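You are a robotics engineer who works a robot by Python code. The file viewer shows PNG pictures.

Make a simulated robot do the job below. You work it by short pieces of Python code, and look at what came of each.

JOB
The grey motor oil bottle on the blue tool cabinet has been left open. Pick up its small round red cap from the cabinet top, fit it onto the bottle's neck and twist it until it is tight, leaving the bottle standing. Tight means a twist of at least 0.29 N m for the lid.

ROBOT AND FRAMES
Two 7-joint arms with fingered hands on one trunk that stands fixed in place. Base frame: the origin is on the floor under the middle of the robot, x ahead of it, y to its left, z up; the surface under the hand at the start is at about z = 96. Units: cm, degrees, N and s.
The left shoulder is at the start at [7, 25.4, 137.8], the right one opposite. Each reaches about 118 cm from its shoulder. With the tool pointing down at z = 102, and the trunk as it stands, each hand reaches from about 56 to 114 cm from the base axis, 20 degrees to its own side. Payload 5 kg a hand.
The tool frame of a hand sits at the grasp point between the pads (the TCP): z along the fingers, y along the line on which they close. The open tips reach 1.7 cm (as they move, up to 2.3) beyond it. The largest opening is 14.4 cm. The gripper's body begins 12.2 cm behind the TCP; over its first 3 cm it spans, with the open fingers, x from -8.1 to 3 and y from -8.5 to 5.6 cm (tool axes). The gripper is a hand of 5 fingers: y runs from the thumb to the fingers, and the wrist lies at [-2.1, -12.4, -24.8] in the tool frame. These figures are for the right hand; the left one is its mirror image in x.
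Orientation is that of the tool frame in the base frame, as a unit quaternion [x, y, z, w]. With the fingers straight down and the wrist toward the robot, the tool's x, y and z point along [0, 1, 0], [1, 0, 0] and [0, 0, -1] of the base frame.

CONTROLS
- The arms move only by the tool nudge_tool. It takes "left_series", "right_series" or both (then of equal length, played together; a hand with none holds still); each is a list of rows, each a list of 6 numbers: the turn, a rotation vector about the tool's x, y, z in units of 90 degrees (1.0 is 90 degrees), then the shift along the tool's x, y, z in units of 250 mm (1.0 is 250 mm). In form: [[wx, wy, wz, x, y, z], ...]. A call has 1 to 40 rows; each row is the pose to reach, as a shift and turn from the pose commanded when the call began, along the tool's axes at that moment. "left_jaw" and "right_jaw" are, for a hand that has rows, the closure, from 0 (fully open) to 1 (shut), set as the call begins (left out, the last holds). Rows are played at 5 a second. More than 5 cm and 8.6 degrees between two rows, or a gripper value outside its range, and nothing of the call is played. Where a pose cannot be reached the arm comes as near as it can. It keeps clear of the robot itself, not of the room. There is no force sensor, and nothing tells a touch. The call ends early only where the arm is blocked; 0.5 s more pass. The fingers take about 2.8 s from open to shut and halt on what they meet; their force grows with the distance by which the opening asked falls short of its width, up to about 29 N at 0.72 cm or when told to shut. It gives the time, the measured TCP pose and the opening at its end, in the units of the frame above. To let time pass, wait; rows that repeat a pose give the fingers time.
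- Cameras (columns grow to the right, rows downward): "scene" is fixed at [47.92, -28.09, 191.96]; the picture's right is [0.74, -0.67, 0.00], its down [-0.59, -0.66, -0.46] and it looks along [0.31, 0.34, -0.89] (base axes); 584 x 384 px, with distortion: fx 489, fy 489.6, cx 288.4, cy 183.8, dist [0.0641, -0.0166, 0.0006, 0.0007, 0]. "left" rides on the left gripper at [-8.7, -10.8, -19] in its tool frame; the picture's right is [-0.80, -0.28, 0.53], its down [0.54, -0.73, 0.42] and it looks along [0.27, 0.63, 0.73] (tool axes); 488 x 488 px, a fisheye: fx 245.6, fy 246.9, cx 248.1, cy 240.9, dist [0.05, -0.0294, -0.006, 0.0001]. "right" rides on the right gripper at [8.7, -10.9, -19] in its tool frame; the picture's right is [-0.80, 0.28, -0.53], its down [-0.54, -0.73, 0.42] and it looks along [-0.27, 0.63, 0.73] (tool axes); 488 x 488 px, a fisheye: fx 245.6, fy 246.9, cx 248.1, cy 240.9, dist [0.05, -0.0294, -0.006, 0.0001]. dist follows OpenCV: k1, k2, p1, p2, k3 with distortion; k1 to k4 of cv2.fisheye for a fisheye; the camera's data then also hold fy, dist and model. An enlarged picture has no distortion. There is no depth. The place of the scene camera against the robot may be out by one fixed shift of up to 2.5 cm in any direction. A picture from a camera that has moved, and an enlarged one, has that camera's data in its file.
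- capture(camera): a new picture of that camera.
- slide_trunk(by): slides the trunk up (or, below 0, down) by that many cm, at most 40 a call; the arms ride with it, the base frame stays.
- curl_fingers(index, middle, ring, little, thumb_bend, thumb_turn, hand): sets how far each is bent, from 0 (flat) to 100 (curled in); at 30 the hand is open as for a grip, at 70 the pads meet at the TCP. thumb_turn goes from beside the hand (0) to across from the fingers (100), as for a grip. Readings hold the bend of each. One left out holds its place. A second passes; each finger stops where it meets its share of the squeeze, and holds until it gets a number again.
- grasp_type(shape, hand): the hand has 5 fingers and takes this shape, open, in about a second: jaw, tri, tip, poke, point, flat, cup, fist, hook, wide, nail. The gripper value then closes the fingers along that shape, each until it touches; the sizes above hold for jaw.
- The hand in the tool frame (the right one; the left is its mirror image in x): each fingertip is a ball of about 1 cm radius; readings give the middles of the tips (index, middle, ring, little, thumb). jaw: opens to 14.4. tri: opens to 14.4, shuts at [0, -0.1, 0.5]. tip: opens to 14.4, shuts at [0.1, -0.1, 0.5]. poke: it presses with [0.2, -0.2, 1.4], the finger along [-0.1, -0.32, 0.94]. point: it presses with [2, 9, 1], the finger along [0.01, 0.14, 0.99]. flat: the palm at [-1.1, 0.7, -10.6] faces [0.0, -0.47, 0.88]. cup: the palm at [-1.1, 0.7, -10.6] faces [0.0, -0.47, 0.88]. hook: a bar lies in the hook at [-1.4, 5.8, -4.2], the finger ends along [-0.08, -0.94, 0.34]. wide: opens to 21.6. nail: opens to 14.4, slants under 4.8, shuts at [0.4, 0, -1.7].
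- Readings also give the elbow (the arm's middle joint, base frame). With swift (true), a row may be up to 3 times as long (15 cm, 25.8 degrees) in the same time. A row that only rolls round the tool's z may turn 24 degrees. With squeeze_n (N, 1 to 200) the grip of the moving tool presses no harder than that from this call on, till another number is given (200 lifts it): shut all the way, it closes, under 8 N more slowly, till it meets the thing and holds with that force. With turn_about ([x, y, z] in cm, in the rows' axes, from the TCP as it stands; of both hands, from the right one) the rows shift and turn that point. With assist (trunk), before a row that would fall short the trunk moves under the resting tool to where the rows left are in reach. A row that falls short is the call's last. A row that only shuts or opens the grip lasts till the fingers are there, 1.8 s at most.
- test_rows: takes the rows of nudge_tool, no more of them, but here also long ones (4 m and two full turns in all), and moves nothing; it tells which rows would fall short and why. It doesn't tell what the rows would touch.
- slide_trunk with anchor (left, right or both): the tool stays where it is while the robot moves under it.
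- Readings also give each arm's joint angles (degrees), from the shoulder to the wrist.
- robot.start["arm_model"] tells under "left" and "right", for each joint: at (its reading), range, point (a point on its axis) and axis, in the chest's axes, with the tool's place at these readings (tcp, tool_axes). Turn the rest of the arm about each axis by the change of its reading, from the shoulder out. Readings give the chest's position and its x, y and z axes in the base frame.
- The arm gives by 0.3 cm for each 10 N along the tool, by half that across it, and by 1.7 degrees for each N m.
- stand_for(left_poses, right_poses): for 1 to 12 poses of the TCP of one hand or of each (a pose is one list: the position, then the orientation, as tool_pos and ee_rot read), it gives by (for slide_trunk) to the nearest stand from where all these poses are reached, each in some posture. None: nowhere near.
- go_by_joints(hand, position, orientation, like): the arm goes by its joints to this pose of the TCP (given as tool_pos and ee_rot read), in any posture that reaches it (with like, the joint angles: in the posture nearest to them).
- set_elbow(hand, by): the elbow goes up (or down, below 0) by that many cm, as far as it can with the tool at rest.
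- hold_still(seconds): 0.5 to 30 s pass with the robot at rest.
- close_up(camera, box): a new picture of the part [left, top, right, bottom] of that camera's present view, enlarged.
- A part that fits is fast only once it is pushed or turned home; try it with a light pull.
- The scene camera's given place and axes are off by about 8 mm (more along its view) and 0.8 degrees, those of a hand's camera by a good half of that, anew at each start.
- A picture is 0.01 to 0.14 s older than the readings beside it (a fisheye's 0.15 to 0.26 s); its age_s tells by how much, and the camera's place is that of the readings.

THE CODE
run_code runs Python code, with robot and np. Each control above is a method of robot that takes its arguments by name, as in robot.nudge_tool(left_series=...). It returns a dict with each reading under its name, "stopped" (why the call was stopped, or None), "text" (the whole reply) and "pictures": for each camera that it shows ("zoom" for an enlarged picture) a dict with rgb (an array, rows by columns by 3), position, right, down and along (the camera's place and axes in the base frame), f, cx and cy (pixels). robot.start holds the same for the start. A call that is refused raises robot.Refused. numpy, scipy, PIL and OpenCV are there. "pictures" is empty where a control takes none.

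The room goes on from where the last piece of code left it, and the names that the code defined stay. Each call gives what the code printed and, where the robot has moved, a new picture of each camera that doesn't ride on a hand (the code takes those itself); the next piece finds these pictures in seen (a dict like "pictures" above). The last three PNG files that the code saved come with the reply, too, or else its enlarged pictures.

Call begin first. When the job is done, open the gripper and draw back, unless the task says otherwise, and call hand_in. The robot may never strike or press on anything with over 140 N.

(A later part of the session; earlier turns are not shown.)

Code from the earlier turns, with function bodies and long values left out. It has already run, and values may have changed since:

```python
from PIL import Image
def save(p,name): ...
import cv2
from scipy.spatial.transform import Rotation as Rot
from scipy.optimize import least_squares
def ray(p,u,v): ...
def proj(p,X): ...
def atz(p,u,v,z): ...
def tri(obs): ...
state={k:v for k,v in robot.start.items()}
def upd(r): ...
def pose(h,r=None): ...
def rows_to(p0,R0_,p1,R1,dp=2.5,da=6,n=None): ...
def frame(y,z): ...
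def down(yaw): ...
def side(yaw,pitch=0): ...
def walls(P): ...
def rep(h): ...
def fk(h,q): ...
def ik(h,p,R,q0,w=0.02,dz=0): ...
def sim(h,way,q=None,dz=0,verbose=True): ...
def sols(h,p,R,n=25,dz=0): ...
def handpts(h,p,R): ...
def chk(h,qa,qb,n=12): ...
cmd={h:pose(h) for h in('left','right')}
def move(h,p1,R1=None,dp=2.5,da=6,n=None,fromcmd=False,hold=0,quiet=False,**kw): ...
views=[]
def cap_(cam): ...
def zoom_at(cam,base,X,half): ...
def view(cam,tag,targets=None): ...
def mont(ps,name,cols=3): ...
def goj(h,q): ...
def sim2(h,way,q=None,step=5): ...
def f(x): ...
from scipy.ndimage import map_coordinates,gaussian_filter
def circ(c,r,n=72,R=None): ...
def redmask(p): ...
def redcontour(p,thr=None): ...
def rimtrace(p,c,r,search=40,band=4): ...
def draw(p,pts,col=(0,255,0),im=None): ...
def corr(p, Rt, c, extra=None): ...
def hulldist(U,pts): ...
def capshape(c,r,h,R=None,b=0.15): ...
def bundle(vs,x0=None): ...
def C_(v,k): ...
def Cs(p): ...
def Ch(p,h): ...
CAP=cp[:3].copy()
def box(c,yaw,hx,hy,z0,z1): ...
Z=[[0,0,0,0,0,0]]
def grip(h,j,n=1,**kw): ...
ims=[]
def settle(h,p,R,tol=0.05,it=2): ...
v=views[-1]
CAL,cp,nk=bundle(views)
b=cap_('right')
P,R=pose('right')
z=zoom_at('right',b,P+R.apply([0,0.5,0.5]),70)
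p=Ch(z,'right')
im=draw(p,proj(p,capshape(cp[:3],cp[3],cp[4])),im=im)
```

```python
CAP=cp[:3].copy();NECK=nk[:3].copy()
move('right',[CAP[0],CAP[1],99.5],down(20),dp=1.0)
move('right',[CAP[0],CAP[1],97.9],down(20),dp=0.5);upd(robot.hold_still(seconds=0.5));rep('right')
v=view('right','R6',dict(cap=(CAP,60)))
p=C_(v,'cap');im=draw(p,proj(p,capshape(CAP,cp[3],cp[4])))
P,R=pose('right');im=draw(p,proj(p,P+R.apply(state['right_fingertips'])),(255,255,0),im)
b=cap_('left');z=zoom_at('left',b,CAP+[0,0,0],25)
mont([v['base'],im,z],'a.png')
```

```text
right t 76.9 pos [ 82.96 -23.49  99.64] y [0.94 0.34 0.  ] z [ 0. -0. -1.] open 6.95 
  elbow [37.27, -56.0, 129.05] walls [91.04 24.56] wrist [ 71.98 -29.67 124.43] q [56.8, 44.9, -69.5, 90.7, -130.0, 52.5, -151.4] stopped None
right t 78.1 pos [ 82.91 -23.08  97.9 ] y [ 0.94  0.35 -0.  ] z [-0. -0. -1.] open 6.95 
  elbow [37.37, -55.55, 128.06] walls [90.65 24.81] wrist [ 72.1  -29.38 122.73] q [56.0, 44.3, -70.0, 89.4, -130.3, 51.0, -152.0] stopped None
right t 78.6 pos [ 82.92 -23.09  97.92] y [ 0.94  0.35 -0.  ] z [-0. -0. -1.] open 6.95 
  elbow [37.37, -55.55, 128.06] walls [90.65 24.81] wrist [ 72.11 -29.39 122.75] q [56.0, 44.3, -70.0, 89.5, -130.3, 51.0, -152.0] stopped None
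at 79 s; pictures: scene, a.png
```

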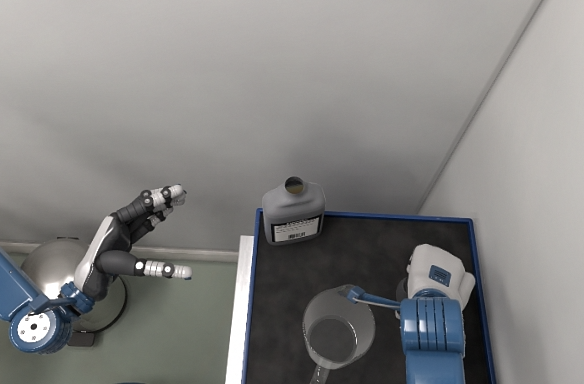

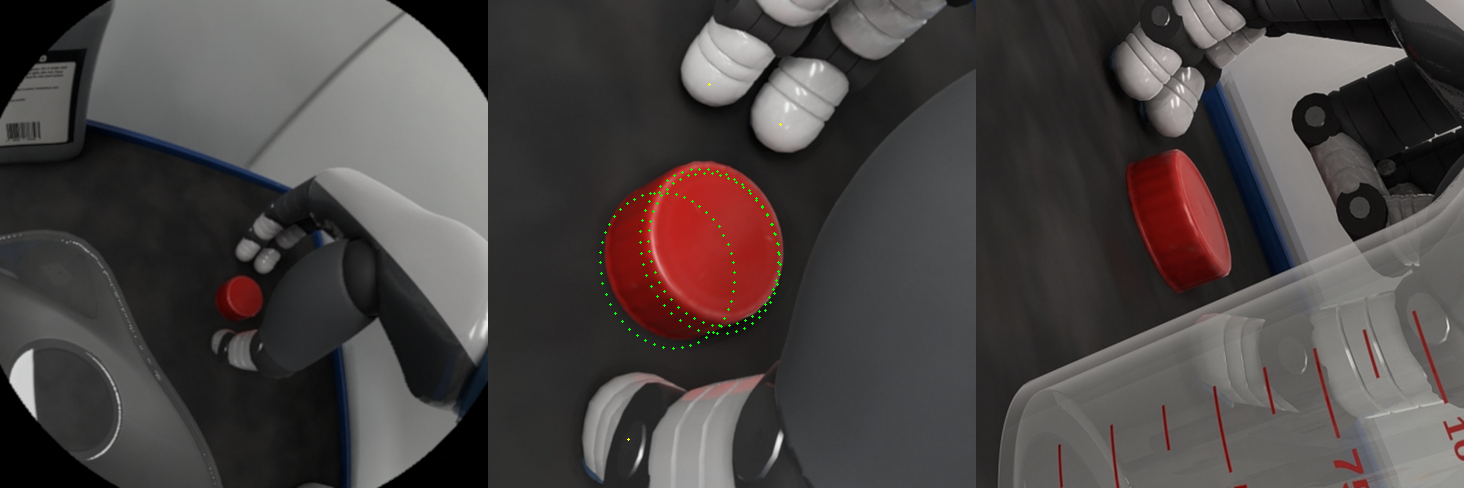

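```python
import inspect
def bundle(vs,sig=np.array([.12,.12,.12,.12,.12,.12])):
    n=len(vs)
    def unpack(x): return dict(scene=x[0:6],right=x[6:12],left=x[12:18]),x[18:23],x[23:27],x[27:].reshape(n,6)
    def f(x,verbose=False):
        C,cp,nk,ex=unpack(x);res=[]
        for i,v in enumerate(vs):
            Rt=v['pose'][1] if v['pose'] else None;o=[];e6=ex[i]*(v['cam']!='scene')
            if 'sil' in v:
                d=hulldist(proj(corr(v['cap'],Rt,C[v['cam']],e6),capshape(cp[:3],cp[3],cp[4])),v['sil']);res.append(d*3/np.sqrt(len(d)));o.append(float(d.std().round(2)))
            if 'rim' in v:
                d=hulldist(proj(corr(v['neck'],Rt,C[v['cam']],e6),circ(nk[:3],nk[3])),v['rim']);res.append(d*3/np.sqrt(len(d)));o.append(float(d.std().round(2)))
            if 'ends' in v:
                U=proj(corr(v['neck'],Rt,C[v['cam']],e6),circ(nk[:3],nk[3],180));e=v['ends'];u=(e[1]-e[0]);s=U@u;d=np.r_[U[s.argmin()]-e[0],U[s.argmax()]-e[1]];res.append(d*0.7)
            if verbose: print(v['tag'],o,ex[i])
        res+=[C['scene'][:3]/0.8,C['scene'][3:]/1.5,C['right']/0.4,C['left']/0.4,(ex/sig).ravel()]
        return np.concatenate(res)
    x0=np.r_[np.zeros(18),83,-23.5,97.8,2,2.2,74.7,1.6,117,1.75,np.zeros(6*n)]
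    s=least_squares(f,x0,x_scale=0.1,max_nfev=30);f(s.x,True);cov=np.linalg.inv(s.jac.T@s.jac);sd=np.sqrt(np.diag(cov))
    C,cp,nk,ex=unpack(s.x);print('cost',s.cost,C,'\ncap',cp,sd[18:23],'\nneck',nk,sd[23:27],'\nsd',sd[:18]);return C,cp,nk
v=views[-1];v['sil']=redcontour(v['cap'])[::4]
CAL,cp,nk=bundle(views)
def cap_in_tool(z,sil,h='right',zfix=None):
    p=Ch(z,h);P,R=pose(h)
    def f(x): return np.r_[hulldist(proj(p,capshape(P+R.apply(x),cp[3],cp[4],R*Rot.from_euler('x',180,degrees=True))),sil),[] if zfix is None else (x[2]-zfix)*100]
    s=least_squares(f,[0,0,-0.2],loss='soft_l1');return s.x,s.fun.std()
print(cap_in_tool(v['cap'],v['sil']),cap_in_tool(v['cap'],v['sil'],zfix=-0.2))
```

```text
S0 [0.43, 0.27] [ 0.  0.  0.  0.  0. -0.]
R0 [0.35, 0.16] [-0.03  0.02  0.01 -0.05 -0.03  0.01]
L0 [0.39, 0.15] [ 0.04  0.05  0.   -0.05 -0.01 -0.06]
R1 [0.34, 0.17] [-0.05 -0.04  0.05  0.01 -0.03 -0.06]
R2 [0.82] [-0.01 -0.03 -0.01  0.06 -0.02  0.02]
R3 [0.34, 0.44] [ 0.07  0.08 -0.06 -0.02 -0.   -0.07]
R4 [0.56] [ 0.01  0.    0.   -0.01  0.02  0.06]
L1 [0.35, 0.18] [-0.05 -0.08  0.03  0.05  0.05  0.05]
L2 [0.41] [-0.07  0.   -0.06 -0.02 -0.08  0.02]
L3 [0.35, 0.15] [ 0.04  0.03 -0.03 -0.03 -0.01  0.  ]
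L4 [0.31] [-0.02  0.01 -0.03 -0.03  0.    0.01]
R5 [0.64] [ 0.05 -0.08  0.04  0.12  0.13  0.1 ]
R6 [0.71] [-0.01  0.03 -0.01 -0.04 -0.04 -0.08]
cost 28.584313490609613 {'scene': array([ 0.02, -0.1 ,  0.15,  0.05,  1.51,  1.4 ]), 'right': array([ 0.39, -0.29, -0.11, -0.33,  0.8 ,  0.34]), 'left': array([-0.3 ,  0.13,  0.34,  0.15, -0.26,  0.17])} 
cap [ 82.86 -23.3   98.21   1.98   2.25] [0.16 0.11 0.17 0.01 0.03] 
neck [ 75.06   2.09 117.12   1.7 ] [0.13 0.09 0.14 0.01] 
sd [0.3  0.45 0.4  0.77 0.55 0.42 0.17 0.13 0.18 0.11 0.14 0.14 0.14 0.13 0.11 0.14 0.13 0.14]
(array([-0.14, -0.08, -0.41]), np.float64(0.7240393673052977)) (array([-0.16, -0.05, -0.36]), np.float64(1.5678758815404))
at 79 s; pictures: none, as the robot has not moved
```

```python
def rel(h,d=(0,0,0),w=(0,0,0),n=1,hold=0,quiet=False,**kw):
    # tool-frame shift (cm) and turn (deg) from the commanded pose
    rows=[list(map(float,np.r_[np.array(w)/90*i/n,np.array(d)/25*i/n])) for i in range(1,n+1)];rows+=[rows[-1]]*hold
    r=upd(robot.nudge_tool(**{h+'_series':rows},**kw));p,R=cmd[h];cmd[h]=(p+R.apply(d),R*Rot.from_rotvec(np.radians(w)))
    if not quiet or r['stopped']: rep(h)
    return r
rel('right',(-0.12,0,0),quiet=True)
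grip('right',0.66,2)
grip('right',1,6,squeeze_n=6)
grip('right',1,4,squeeze_n=18)
def look(tag):
    b=cap_('right');P,R=pose('right');z=zoom_at('right',b,P+R.apply([0,0,0.5]),55)
    bl=cap_('left');zl=zoom_at('left',bl,P+R.apply([0,0,0.5]),41);return b,z,zl
ims=list(look(''))
rel('right',(0,0,-4),n=5);upd(robot.hold_still(seconds=0.5));print(state['right_opening'],state['right_fingertips'])
ims+=list(look(''))
mont(ims,'a.png')
```

```text
right jaw 0.66 open 4.96 [[1.2, 3.37, 0.65], [-1.19, 3.46, 0.57], [-3.49, -1.06, -7.74], [-5.09, -1.19, -8.75], [0.05, -3.61, 0.47]] [57.0, 56.0, 95.0, 96.0, 56.0, 100.0] None
right jaw 1 open 3.22 [[1.19, 2.59, 0.55], [-1.25, 2.6, 0.59], [-3.47, -0.73, -9.12], [-5.37, -0.86, -9.83], [0.03, -2.96, 0.59]] [61.0, 61.0, 100.0, 100.0, 61.0, 100.0] None
right jaw 1 open 3.12 [[1.18, 2.55, 0.6], [-1.23, 2.53, 0.53], [-3.61, -0.58, -9.18], [-5.29, -0.85, -10.0], [0.07, -2.69, 0.43]] [61.0, 62.0, 100.0, 100.0, 61.0, 100.0] None
right t 85.4 pos [ 82.87 -23.32 102.  ] y [ 0.94  0.35 -0.  ] z [-0. -0. -1.] open 3.12 
  elbow [37.38, -56.48, 129.95] walls [91.3  24.14] wrist [ 72.02 -29.59 126.82] q [58.3, 45.5, -69.2, 92.0, -128.4, 54.1, -151.8] stopped None
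3.12 [[1.19, 2.51, 0.57], [-1.23, 2.53, 0.53], [-3.54, -0.6, -9.3], [-5.29, -0.85, -10.0], [0.03, -2.7, 0.39]]
at 86 s; pictures: scene, a.png
```

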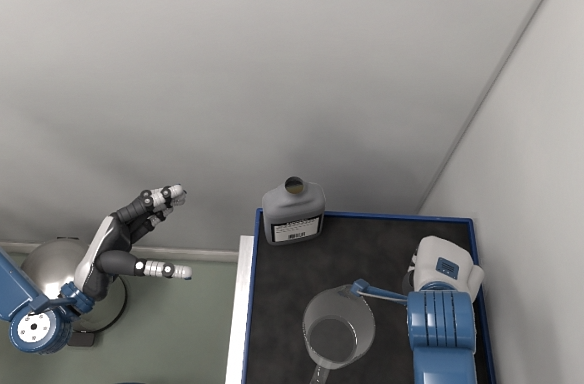

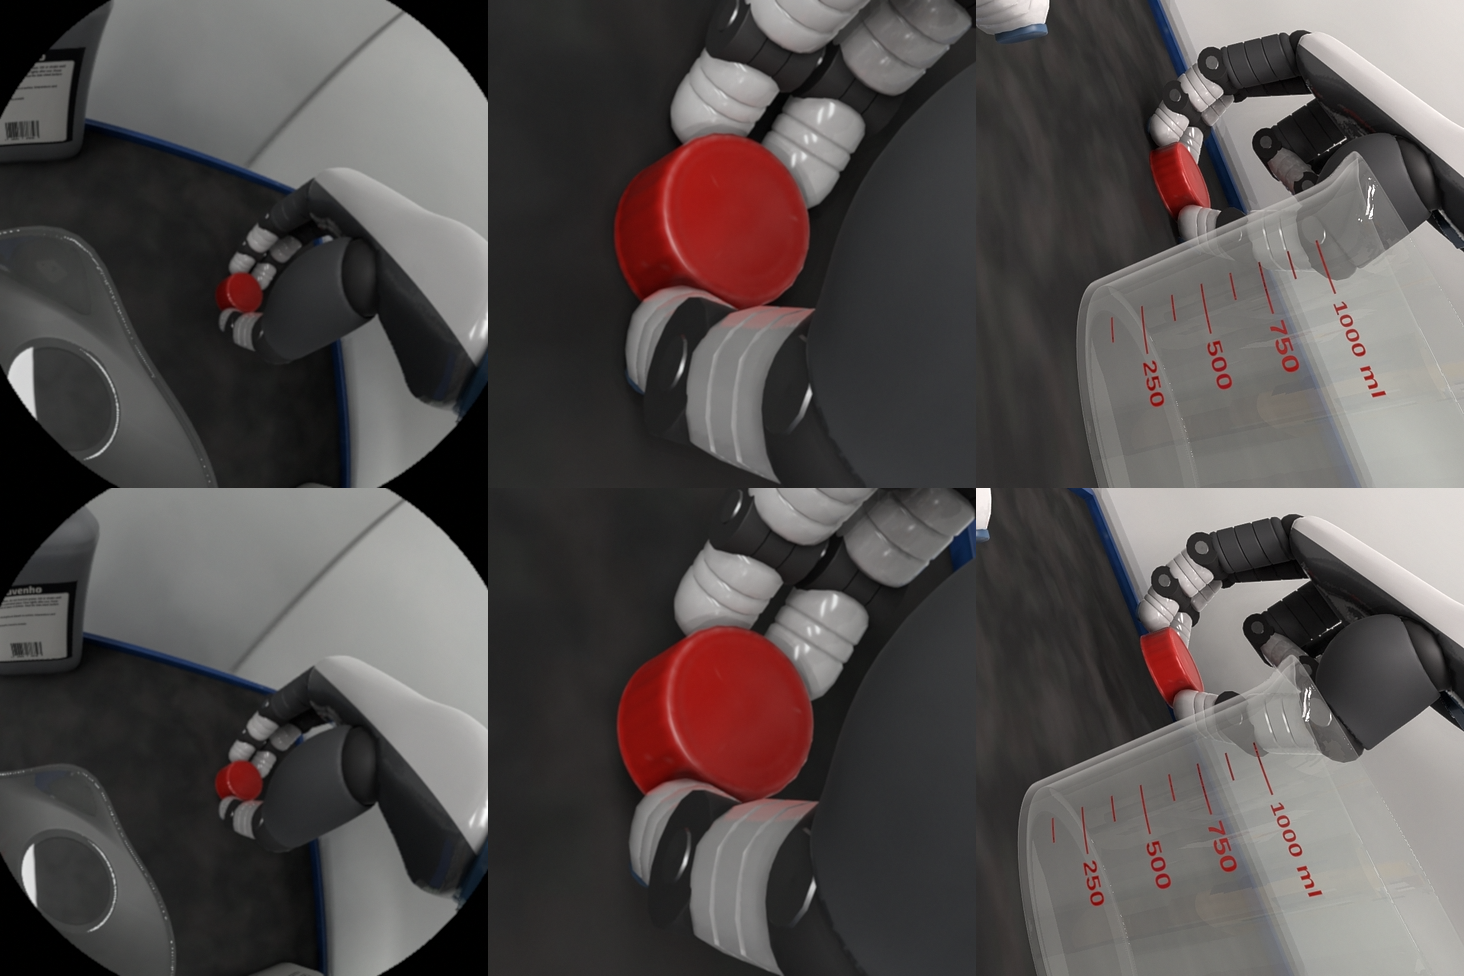

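```python
NECK=nk[:3].copy()
rel('right',(0,0,-24),n=12)
upd(robot.grasp_type(shape='tri',hand='left'));grip('left',0.25,2,squeeze_n=6)
YB=-30.5;uB=np.array([np.cos(np.radians(YB)),np.sin(np.radians(YB)),0]);cB=np.array([NECK[0],NECK[1],107])
move('left',cB-uB*11,side(YB),dp=1.5);upd(robot.hold_still(seconds=0.5));rep('left')
print(state['right_opening'])
vl=view('left','L5',dict(neck=(NECK,41),body=(cB,90)))
zs=robot.close_up(camera='scene',box=[170,140,380,280])['pictures']['zoom']
p=Cs(zs);P,R=pose('left');im=draw(p,proj(p,box(NECK,YB,5.6,2.6,96,107)));im=draw(p,proj(p,P+R.apply(state['left_fingertips'])),(255,255,0),im)
mont([vl['base'],vl['neck'],vl['body']],'a.png');Image.fromarray(im).save('b.png')
```

```text
right t 88.8 pos [ 83.23 -23.48 125.96] y [ 0.94  0.35 -0.  ] z [-0. -0. -1.] open 3.06 
  elbow [40.4, -57.59, 140.03] walls [89.95 21.22] wrist [ 72.38 -29.75 150.78] q [74.7, 47.1, -63.6, 97.1, -115.0, 72.4, -153.8] stopped None
left jaw 0.25 open 10.93 [[-1.2, 6.29, 0.51], [1.14, 6.51, 0.51], [3.52, -0.9, -7.91], [5.19, -1.2, -8.7], [-0.07, -6.53, 0.48]] [40.0, 40.0, 95.0, 96.0, 39.0, 99.0] None
left t 93.3 pos [ 65.79   7.48 107.06] y [ 0.51  0.86 -0.  ] z [ 0.86 -0.51  0.  ] open 10.95 
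  elbow [27.74, 50.7, 113.56] walls [ 22.32 106.76] wrist [ 38.13   9.46 104.98] q [31.2, 37.1, -84.5, 114.9, 123.8, 85.8, 7.9] stopped None
left t 93.8 pos [ 65.8    7.48 107.03] y [ 0.51  0.86 -0.  ] z [ 0.86 -0.51 -0.  ] open 10.95 
  elbow [27.74, 50.7, 113.56] walls [ 22.32 106.76] wrist [ 38.14   9.46 105.02] q [31.2, 37.1, -84.5, 114.9, 123.9, 85.8, 7.8] stopped None
3.12
at 94 s; pictures: scene, a.png, b.png
```

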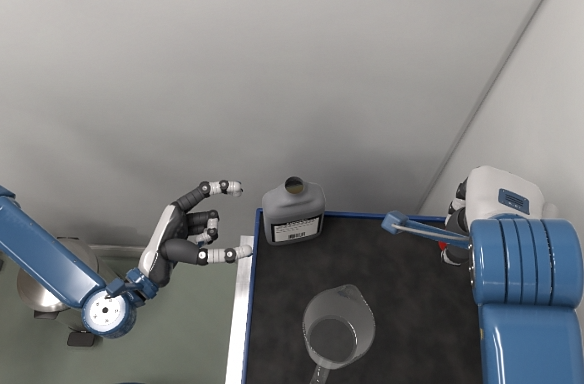

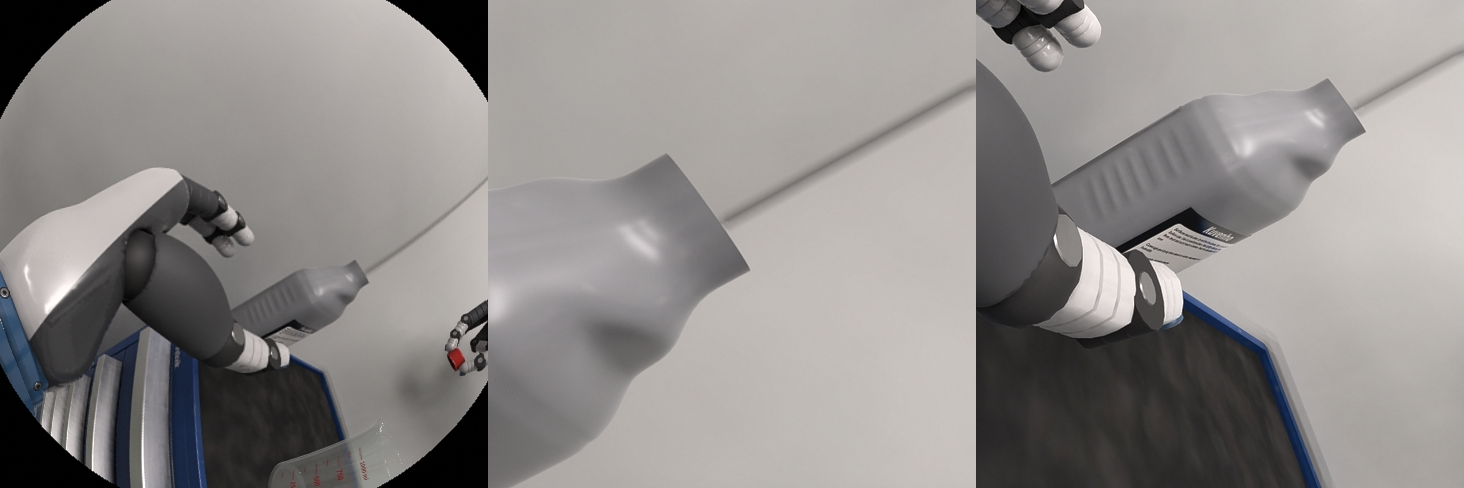

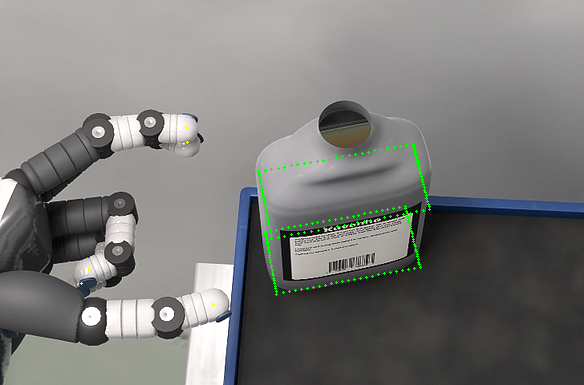

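```python
move('left',cB-uB*3.3,side(YB),dp=0.8);upd(robot.hold_still(seconds=0.5));rep('left')
vl=view('left','L6',dict(neck=(NECK,45),body=(cB,110)))
p=C_(vl,'neck');im1=draw(p,proj(p,circ(NECK,1.7)))
zs=robot.close_up(camera='scene',box=[200,150,370,262])['pictures']['zoom'];ZS_before=zs
p=Cs(zs);P,R=pose('left');im=draw(p,proj(p,P+R.apply(state['left_fingertips'])),(255,255,0))
print('neck in left tool',R.inv().apply(NECK-P))
mont([vl['base'],im1,vl['body']],'a.png');Image.fromarray(im).save('b.png')
```

```text
left t 96.1 pos [ 72.2    3.76 107.14] y [0.51 0.86 0.01] z [ 0.86 -0.51  0.01] open 10.95 
  elbow [31.74, 46.39, 113.22] walls [ 22.54 100.88] wrist [ 44.56   5.72 104.77] q [35.2, 30.9, -82.7, 106.6, 127.3, 82.5, 7.5] stopped None
left t 96.6 pos [ 72.13   3.58 107.06] y [0.51 0.86 0.01] z [ 0.86 -0.51  0.  ] open 10.95 
  elbow [31.41, 46.65, 113.14] walls [ 22.59 101.3 ] wrist [ 44.48   5.57 104.85] q [35.2, 31.0, -82.7, 106.7, 127.4, 82.6, 7.4] stopped None
neck in left tool [-10.05   0.27   3.29]
at 97 s; pictures: scene, a.png, b.png
```

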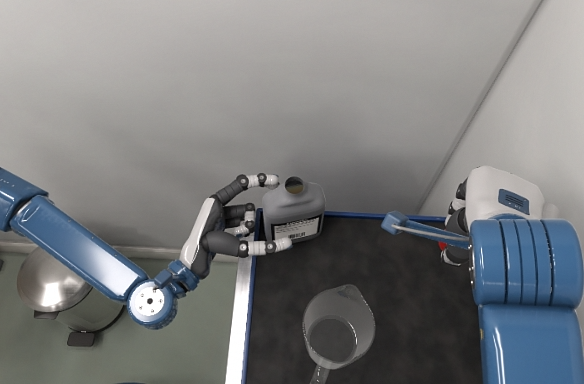

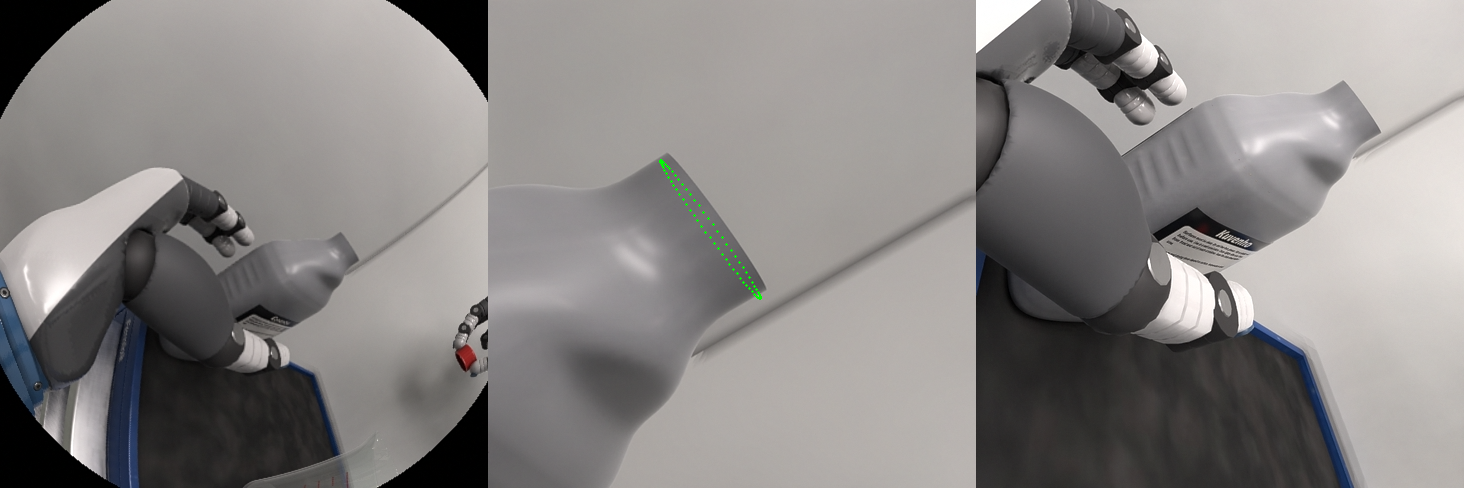

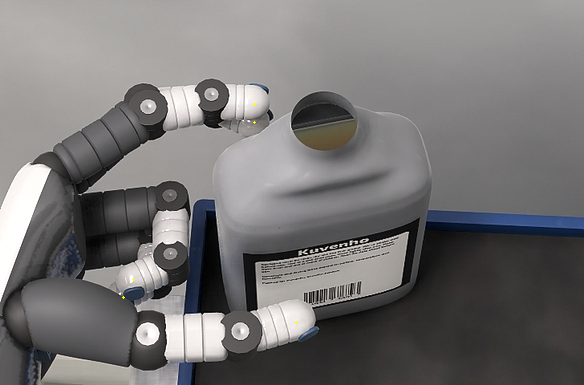

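```python
rel('left',(0,0.3,0.7),n=2)
grip('left',0.5,2)
grip('left',1,8,squeeze_n=4)
def sceneZ(): return robot.close_up(camera='scene',box=[200,150,370,262])['pictures']['zoom']
za=sceneZ();print(state['left_opening'])
grip('left',1,4,squeeze_n=12)
zb=sceneZ()
def blend(a,b):
    g=lambda p:cv2.cvtColor(p['rgb'].astype(np.uint8),cv2.COLOR_RGB2GRAY);return np.stack([g(a),g(b),g(b)],2)
mont([za,zb,blend(ZS_before,za),blend(ZS_before,zb)],'a.png',2)
```

```text
left t 97.4 pos [ 72.76   3.48 107.12] y [0.51 0.86 0.01] z [ 0.86 -0.51  0.  ] open 10.95 
  elbow [31.69, 45.92, 113.21] walls [ 22.91 100.59] wrist [ 45.12   5.51 104.84] q [35.5, 30.5, -82.4, 105.8, 127.6, 81.9, 7.5] stopped None
left jaw 0.5 open 7.18 [[-1.17, 4.52, 0.54], [1.25, 4.61, 0.65], [3.52, -0.9, -7.91], [5.19, -1.2, -8.7], [-0.01, -4.83, 0.38]] [50.0, 50.0, 95.0, 96.0, 50.0, 100.0] None
left jaw 1 open 5.31 [[-1.21, 3.44, 0.52], [1.31, 3.38, 0.57], [3.64, -0.77, -8.76], [5.2, -1.02, -9.57], [-0.04, -3.93, 0.43]] [57.0, 57.0, 100.0, 100.0, 55.0, 100.0] None
5.31
left jaw 1 open 5.03 [[-1.28, 3.3, 0.64], [1.16, 3.31, 0.54], [3.57, -0.71, -9.22], [5.32, -0.79, -10.0], [-0.04, -3.93, 0.43]] [57.0, 57.0, 100.0, 100.0, 55.0, 100.0] None
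at 103 s; pictures: scene, a.png
```

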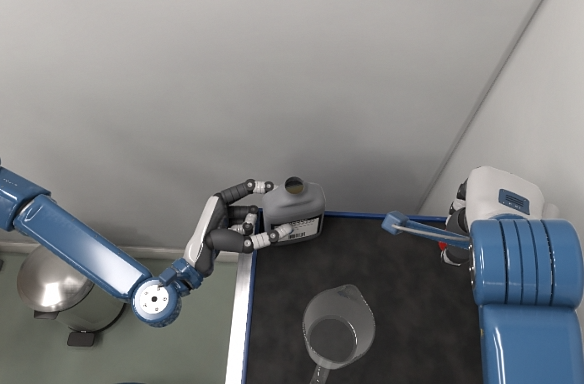

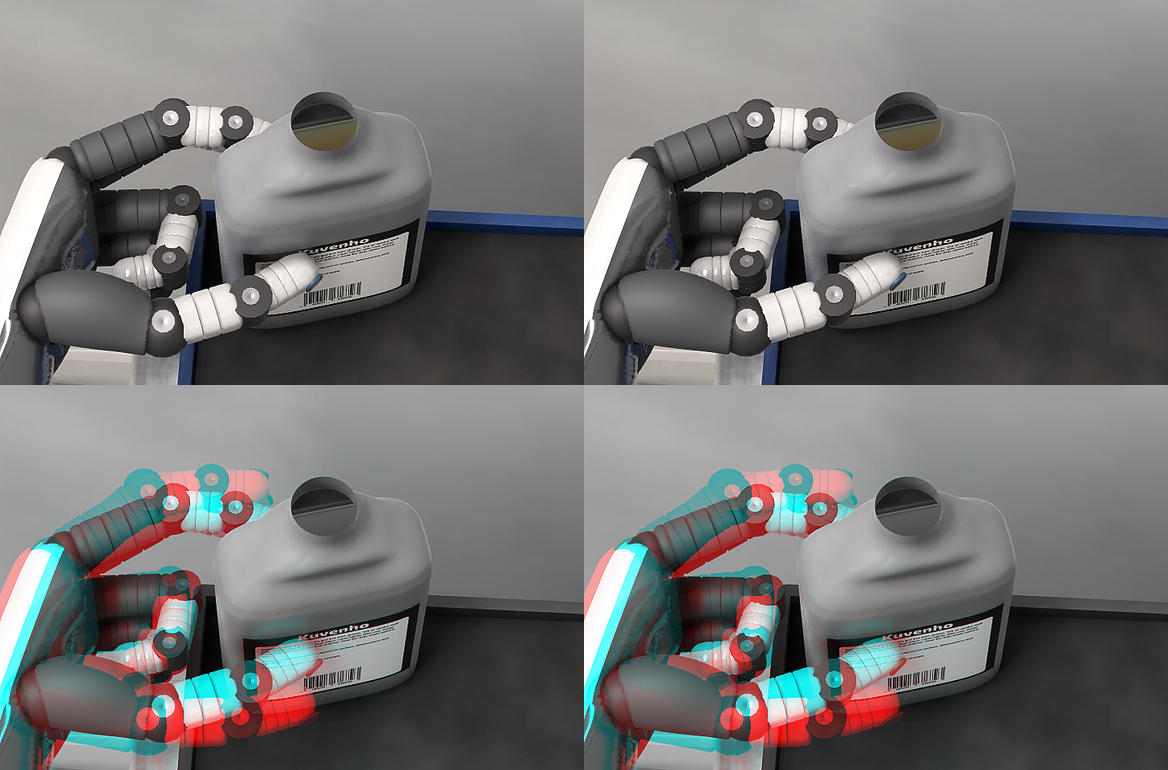

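```python
grip('left',1,4,squeeze_n=25)
zc=sceneZ()
q=sim2('right',[([NECK[0],NECK[1],126],down(42)),([NECK[0],NECK[1],117.5],down(42)),([NECK[0],NECK[1],117.5],down(-40))],step=5)
move('right',[NECK[0],NECK[1],126],down(42),dp=2)
move('right',[NECK[0],NECK[1],122],down(42),dp=1);upd(robot.hold_still(seconds=0.5));rep('right');rep('left')
def look2():
    b=cap_('right');P,R=pose('right');z=zoom_at('right',b,P+R.apply([0,0,2]),60)
    bl=cap_('left');zl=zoom_at('left',bl,NECK+[0,0,1.2],55);return b,z,zl
b,z,zl=look2();mont([b,z,zl,blend(ZS_before,zc)[:,50:538],sceneZ()['rgb'][:,50:538]],'a.png')
```

```text
left jaw 1 open 4.95 [[-1.23, 3.28, 0.49], [1.29, 3.24, 0.51], [3.44, -0.64, -9.33], [5.32, -0.79, -10.0], [-0.02, -3.89, 0.5]] [57.0, 58.0, 100.0, 100.0, 55.0, 100.0] None
[ 80. -14. 126.] q [  75.   41.  -65.  100. -115.   73. -154.] el [ 44. -54. 139.] wr [ 70. -22. 151.] handwall 13 err 0.00
[ 77.  -4. 126.] q [  76.   34.  -67.  101. -115.   74. -153.] el [ 47. -49. 139.] wr [ 68. -13. 151.] handwall 15 err 0.00
[ 75.   2. 126.] q [  77.   29.  -68.  101. -115.   74. -154.] el [ 49. -45. 139.] wr [ 67.  -8. 151.] handwall 13 err 0.00
[ 75.   2. 118.] q [  71.   29.  -71.  101. -121.   68. -154.] el [ 47. -46. 134.] wr [ 67.  -8. 142.] handwall 13 err 0.00
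[ 75.   2. 118.] q [  70.   27.  -71.  104. -134.   79. -130.] el [ 48. -44. 134.] wr [ 64.  -4. 142.] handwall 12 err 0.01
[ 75.   2. 118.] q [  70.   23.  -72.  104. -141.   92. -110.] el [ 49. -40. 133.] wr [ 63.  -0. 142.] handwall 13 err 0.01
[ 75.   2. 118.] q [  70.   17.  -72.  100. -146.  106.  -93.] el [ 50. -36. 132.] wr [ 63.   4. 142.] handwall 16 err 0.00
[ 75.   2. 118.] q [  73.   13.  -75.   94. -143.  116.  -75.] el [ 52. -32. 134.] wr [ 64.   8. 142.] handwall 13 err 0.03
right t 107.0 pos [ 74.98   2.55 125.78] y [ 0.75  0.67 -0.  ] z [-0. -0. -1.] open 3.06 
  elbow [48.63, -44.75, 138.66] walls [75.05 24.48] wrist [ 67.21  -7.2  150.63] q [77.0, 28.6, -68.1, 101.9, -115.6, 74.5, -152.2] stopped None
right t 108.3 pos [ 75.14   2.22 122.28] y [0.75 0.66 0.01] z [ 0.    0.01 -1.  ] open 3.05 
  elbow [47.76, -45.84, 136.87] walls [76.44 24.33] wrist [ 67.24  -7.74 147.01] q [74.3, 29.7, -69.3, 102.4, -117.9, 71.5, -152.4] stopped None
right t 108.8 pos [ 75.13   2.21 122.26] y [0.75 0.66 0.01] z [ 0.    0.01 -1.  ] open 3.05 
  elbow [48.02, -45.58, 136.91] walls [76.07 24.33] wrist [ 67.23  -7.75 146.99] q [74.3, 29.7, -69.3, 102.4, -117.9, 71.5, -152.4] stopped None
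left t 108.8 pos [ 72.8    3.53 107.03] y [0.51 0.86 0.01] z [ 0.86 -0.51  0.  ] open 4.93 
  elbow [31.97, 46.02, 113.06] walls [ 22.64 100.46] wrist [ 45.16   5.61 104.78] q [35.6, 30.6, -82.3, 106.2, 127.8, 81.9, 7.1] stopped None
at 109 s; pictures: scene, a.png
```

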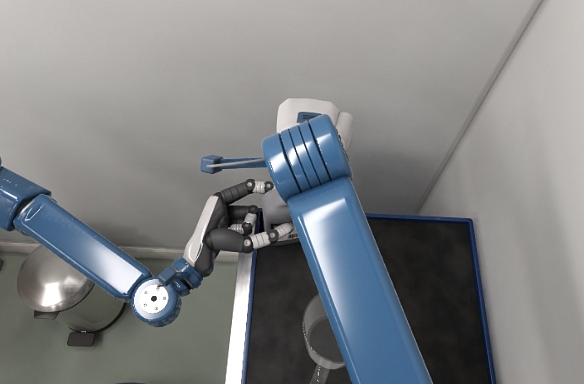

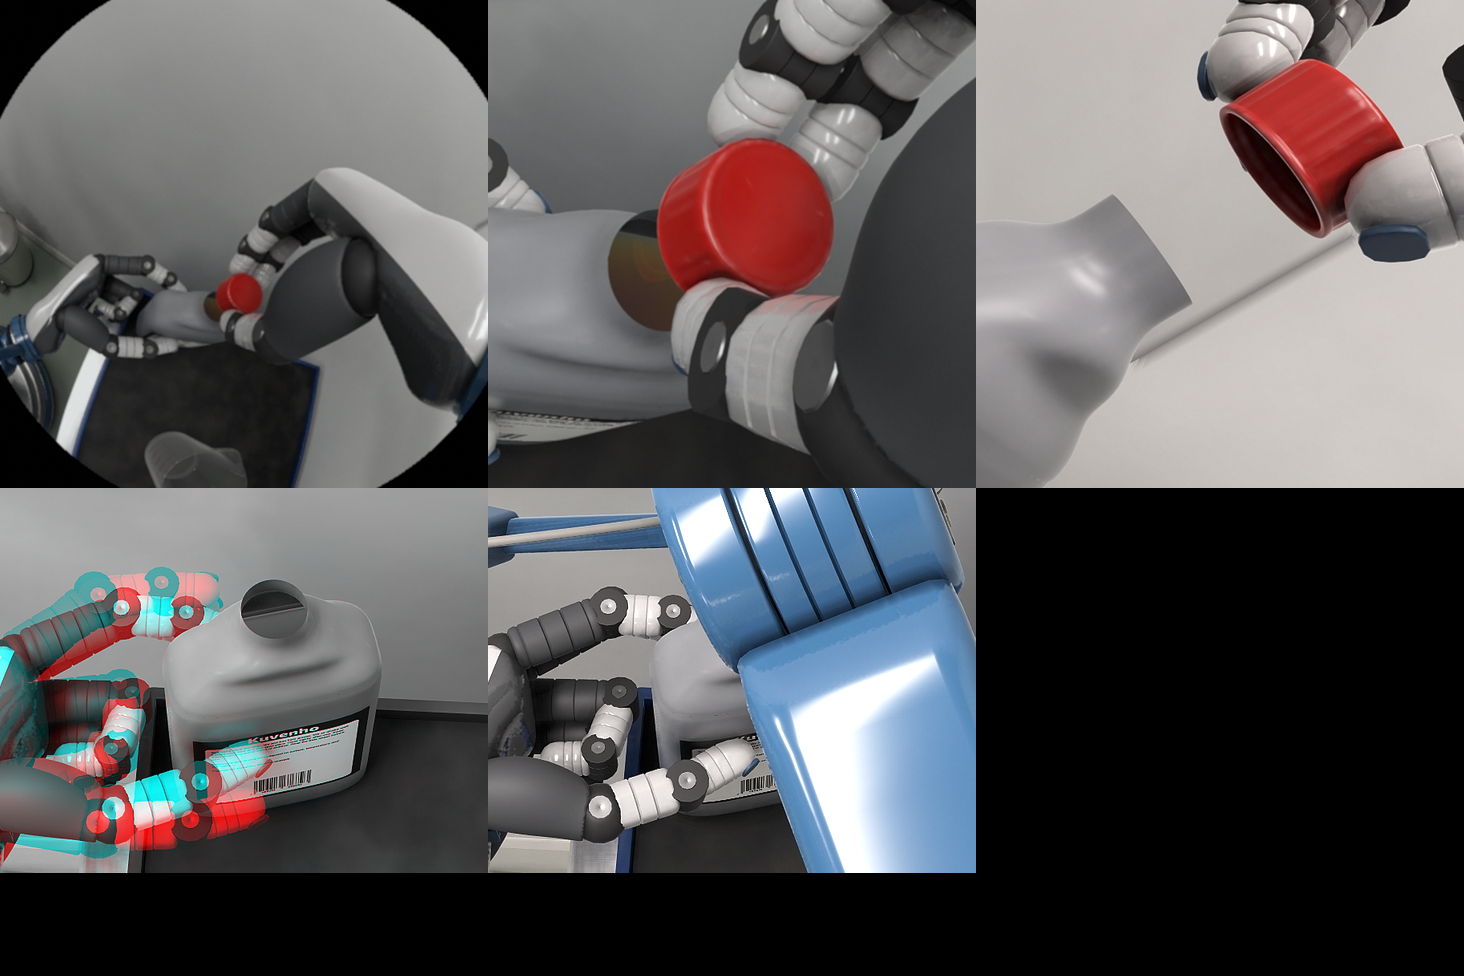

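```python
def edge_refine(p,U,N,band=6,thr=8):
    g=gaussian_filter(p['rgb'].astype(float),(0.8,0.8,0));ts=np.arange(-band,band+.01,0.25)
    def resp(P):
        A=P+N*1.0;B=P-N*1.0
        return np.sqrt(sum((map_coordinates(g[...,k],[A[:,1],A[:,0]],order=1,mode='nearest')-map_coordinates(g[...,k],[B[:,1],B[:,0]],order=1,mode='nearest'))**2 for k in range(3)))
    Rr=np.array([resp(U+N*t) for t in ts]);k=Rr.argmax(0);ok=(Rr.max(0)>thr)&(k>0)&(k<len(ts)-1)
    return (U+N*ts[k][:,None])[ok]
def linepts(p,a,b,n=12,band=4,thr=8):
    a=np.array(a,float);b=np.array(b,float);U=a+(b-a)*np.linspace(0.1,0.9,n)[:,None];t=(b-a)/np.linalg.norm(b-a);return edge_refine(p,U,np.tile([t[1],-t[0]],(n,1)),band,thr)
def freecontour(p,fingerthr=None):
    c=redcontour(p);return c[::3]
ZL0=zl;ZR0=z
NL=np.r_[linepts(zl,(137.5,194.5),(216.5,303),16),linepts(zl,(137.5,194.5),(122,206),6),linepts(zl,(216.5,303),(200,314),6)]
def neckshape(c,r=1.70): return np.r_[circ(c,r,90),circ(np.array(c)-[0,0,0.6],r+0.01,90)]
arc=np.array([[150,216],[136,227],[125,244],[120,262],[122,283],[130,303],[143,318],[157,327],[172,331]],float)
from scipy.interpolate import splprep,splev
def arcpts(p,arc,n=24,band=4):
    tck,_=splprep(np.array(arc,float).T,s=len(arc)*0.5,k=min(3,len(arc)-1));u=np.linspace(0,1,n);U=np.array(splev(u,tck)).T;T=np.array(splev(u,tck,der=1)).T;N=np.stack([T[:,1],-T[:,0]],1);N/=np.linalg.norm(N,axis=1)[:,None];return edge_refine(p,U,N,band,6)
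NR=arcpts(z,arc)
def tiltR(t): return Rot.from_rotvec(np.radians([t[0],t[1],0]))
def fitcap(pl,sl,pr,sr,x0):
    def f(x):
        S=capshape(x[:3],cp[3]-0.01,cp[4],tiltR(x[3:]),b=0.13);return np.r_[hulldist(proj(pl,S),sl),hulldist(proj(pr,S),sr)]
    x=np.array(x0,float);w=np.ones(len(sl)+len(sr))
    for it,th in enumerate((8,4,2,1.5,1.5)):
        s=least_squares(lambda x:f(x)*w,x,loss='soft_l1',x_scale=[.1,.1,.1,1,1]);x=s.x;d=f(x);w=(d>-th)*1.0
    return x,d[w>0].std(),w
def fitneck(pl,nl,pr,nr):
    s=least_squares(lambda x:np.r_[hulldist(proj(pl,neckshape(x)),nl),hulldist(proj(pr,circ(x,1.70,90)),nr)],NECK,loss='soft_l1');return s.x,s.fun.std()
pl=Ch(zl,'left');pr=Ch(z,'right');sl=freecontour(zl);sr=freecontour(z)
P,R=pose('right');xc,e,w=fitcap(pl,sl,pr,sr,np.r_[P+[0,0,0.4],0,0]);xn,e2=fitneck(pl,NL,pr,NR)
bot=xc[:3]-tiltR(xc[3:]).apply([0,0,cp[4]])
print('cap top',xc,e,'bottom',bot,'neck',xn,e2,'diff',bot-xn,'cap in tool',R.inv().apply(xc[:3]-P))
def ov(p,s,n,xc,xn):
    im=draw(p,proj(p,capshape(xc[:3],cp[3],cp[4],tiltR(xc[3:]))));im=draw(p,proj(p,circ(xn,1.7)),(0,255,255),im);return draw(p,n,(255,255,0),im)
mont([ov(pr,sr,NR,xc,xn),ov(pl,sl,NL,xc,xn)],'a.png')
```

```text
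cap top [ 74.29   2.25 123.     2.19 -22.33] 1.2422439795999658 bottom [ 75.14   2.33 120.92] neck [ 74.87   2.24 117.32] 1.6452629189527999 diff [0.27 0.09 3.6 ] cap in tool [ 0.59 -0.6  -0.74]
at 109 s; pictures: a.png
```

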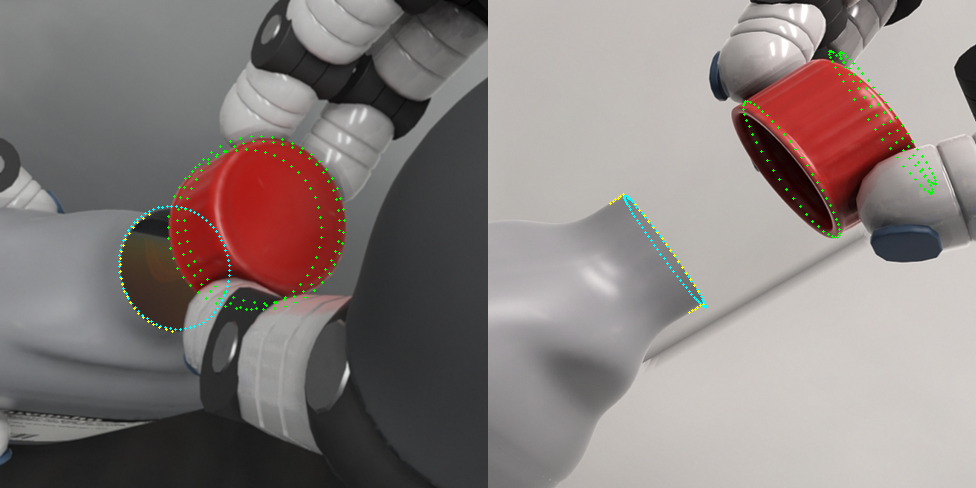

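```python
def big(im,box,s=4):
    return np.array(Image.fromarray(np.asarray(im).astype(np.uint8)).crop(box).resize(((box[2]-box[0])*s,(box[3]-box[1])*s),Image.BICUBIC))
def bigdraw(p,box,s,sets):
    im=big(p['rgb'],box,s)
    for pts,col in sets:
        for u,v in pts: cv2.circle(im,(int(round((u-box[0]+.5)*s)),int(round((v-box[1]+.5)*s))),2,col,-1)
    return im
mont([bigdraw(ZR0,(140,100,380,340),3,[(sr,(0,255,0))]),bigdraw(ZL0,(210,30,450,270),3,[(sl,(0,255,0))])],'a.png')
```

```text
at 109 s; pictures: a.png
```

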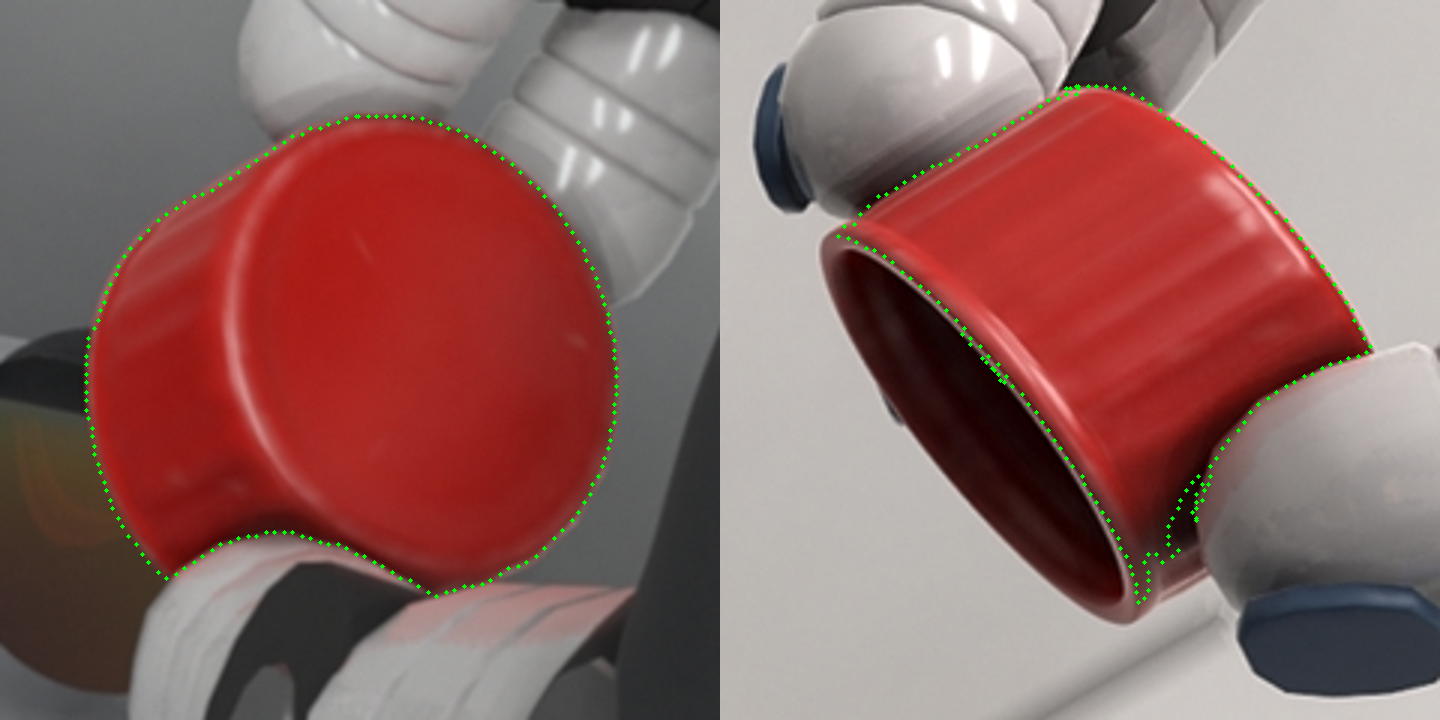

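```python
def unb(P,box,s,off=0): return (np.array(P,float)-[off,0])/s+[box[0],box[1]]-0.5+0.5/s
bx=(210,30)
SL=np.r_[arcpts(ZL0,unb([(822,255),(830,290),(860,352),(910,432),(970,510),(1030,572),(1085,612),(1125,624)],bx,3,720),24,2.5),
 arcpts(ZL0,unb([(1100,86),(1140,97),(1200,142),(1270,213),(1330,288),(1365,342)],bx,3,720),20,2.5),
 linepts(ZL0,*unb([(870,205),(1050,100)],bx,3,720),10,2.5),linepts(ZL0,*unb([(1160,598),(1200,576)],bx,3,720),4,2.5)]
IL=arcpts(ZL0,unb([(855,251),(900,277),(965,335),(1030,410),(1085,490),(1118,560)],bx,3,720),20,2.0)
SR=sr[~((sr[:,1]>272)&(sr[:,0]>194)&(sr[:,0]<288))]
def jointfit(pl,pr,SL,IL,SR,NL,NR,x0):
    def f(x,split=False):
        T=tiltR(x[3:5]);S=capshape(x[:3],x[11],x[12],T,b=0.15);p2=dict(pl);p2['position']=pl['position']+x[8:11];bot=x[:3]-T.apply([0,0,x[12]])
        r=[hulldist(proj(p2,S),SL),hulldist(proj(p2,circ(bot,x[13],90,T)),IL) if len(IL) else np.zeros(0),hulldist(proj(pr,S),SR),hulldist(proj(p2,neckshape(x[5:8])),NL),hulldist(proj(pr,circ(x[5:8],1.70,90)),NR) if len(NR) else np.zeros(0)]
        if split: return r
        return np.concatenate([a*3/np.sqrt(max(len(a),9)) for a in r]+[x[8:11]/0.2,[(x[11]-1.96)/0.02,(x[12]-2.24)/0.04,(x[13]-1.72)/0.1]])
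    s=least_squares(f,np.r_[x0,NECK,0,0,0,1.96,2.24,1.72],x_scale=0.1);x=s.x;cov=np.linalg.inv(s.jac.T@s.jac)
    bot=x[:3]-tiltR(x[3:5]).apply([0,0,x[12]])
    print('cap top',x[:3],'tilt',x[3:5],'sd',np.sqrt(np.diag(cov))[3:5],'neck',x[5:8],'cam off',x[8:11],'dims',x[11:],'\n bottom-neck',bot-x[5:8],'res',[round(float(np.sqrt((a**2).mean())),2) for a in f(x,True) if len(a)])
    return x
x=jointfit(pl,pr,SL,IL,SR,NL,NR,np.r_[P+[0,0,0.4],0,0]);print('cap in tool',R.inv().apply(x[:3]-P),'axis in tool',R.inv().apply(tiltR(x[3:5]).apply([0,0,1]))*57.3)
p2=dict(pl);p2['position']=pl['position']+x[8:11];S=capshape(x[:3],x[11],x[12],tiltR(x[3:5]))
mont([bigdraw(ZR0,(100,100,380,380),3,[(proj(pr,S),(0,255,0)),(proj(pr,circ(x[5:8],1.7)),(0,255,255))]),bigdraw(ZL0,(120,40,450,330),2,[(proj(p2,S),(0,255,0)),(np.r_[SL,IL,NL],(255,255,0)),(proj(p2,circ(x[5:8],1.7)),(0,255,255))])],'a.png')
```

```text
cap top [ 75.15   2.26 122.58] tilt [-0.22 -0.07] sd [0.33 0.35] neck [ 75.01   2.18 117.03] cam off [-0.07 -0.1  -0.3 ] dims [1.95 2.2  1.83] 
 bottom-neck [0.15 0.08 3.35] res [0.65, 0.12, 0.89, 0.35, 0.23]
cap in tool [ 0.03  0.05 -0.32] axis in tool [  0.46   0.36 -57.3 ]
at 109 s; pictures: a.png
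```

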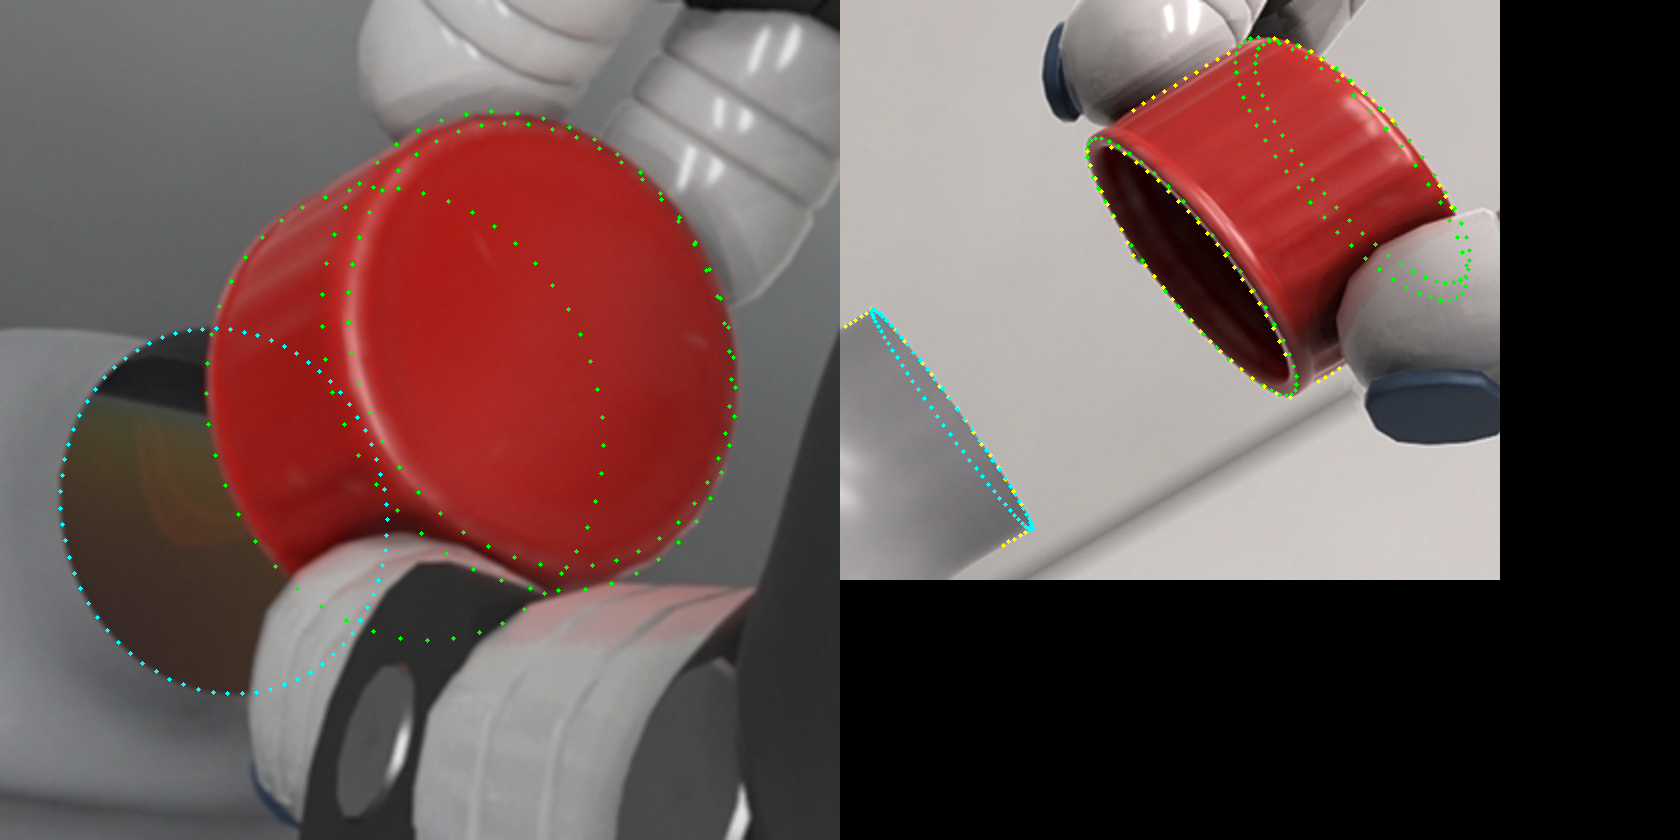

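```python
cmd['right']=pose('right')
def relb(h,d=(0,0,0),yaw=0,n=1,**kw):
    R=cmd[h][1];return rel(h,R.inv().apply(d),R.inv().apply([0,0,yaw]),n,**kw)
relb('right',(-0.15,-0.08,-2.85),n=6);upd(robot.hold_still(seconds=0.5));rep('right')
b,z,zl=look2();pl=Ch(zl,'left');pr=Ch(z,'right')
mont([big(z['rgb'],(100,100,380,380),3),big(zl['rgb'],(100,80,380,360),3)],'a.png')
```

```text
right t 110.4 pos [ 75.02   1.94 119.25] y [0.75 0.66 0.  ] z [-0.    0.01 -1.  ] open 3.05 
  elbow [47.65, -45.69, 135.0] walls [76.41 24.51] wrist [ 67.17  -8.04 143.99] q [71.5, 29.9, -69.6, 102.5, -120.3, 70.0, -152.6] stopped None
right t 110.9 pos [ 74.99   1.93 119.27] y [0.75 0.66 0.  ] z [-0.    0.01 -1.  ] open 3.05 
  elbow [47.65, -45.69, 135.0] walls [76.41 24.51] wrist [ 67.14  -8.05 144.01] q [71.5, 30.0, -69.6, 102.6, -120.3, 70.0, -152.6] stopped None
at 111 s; pictures: scene, a.png
```

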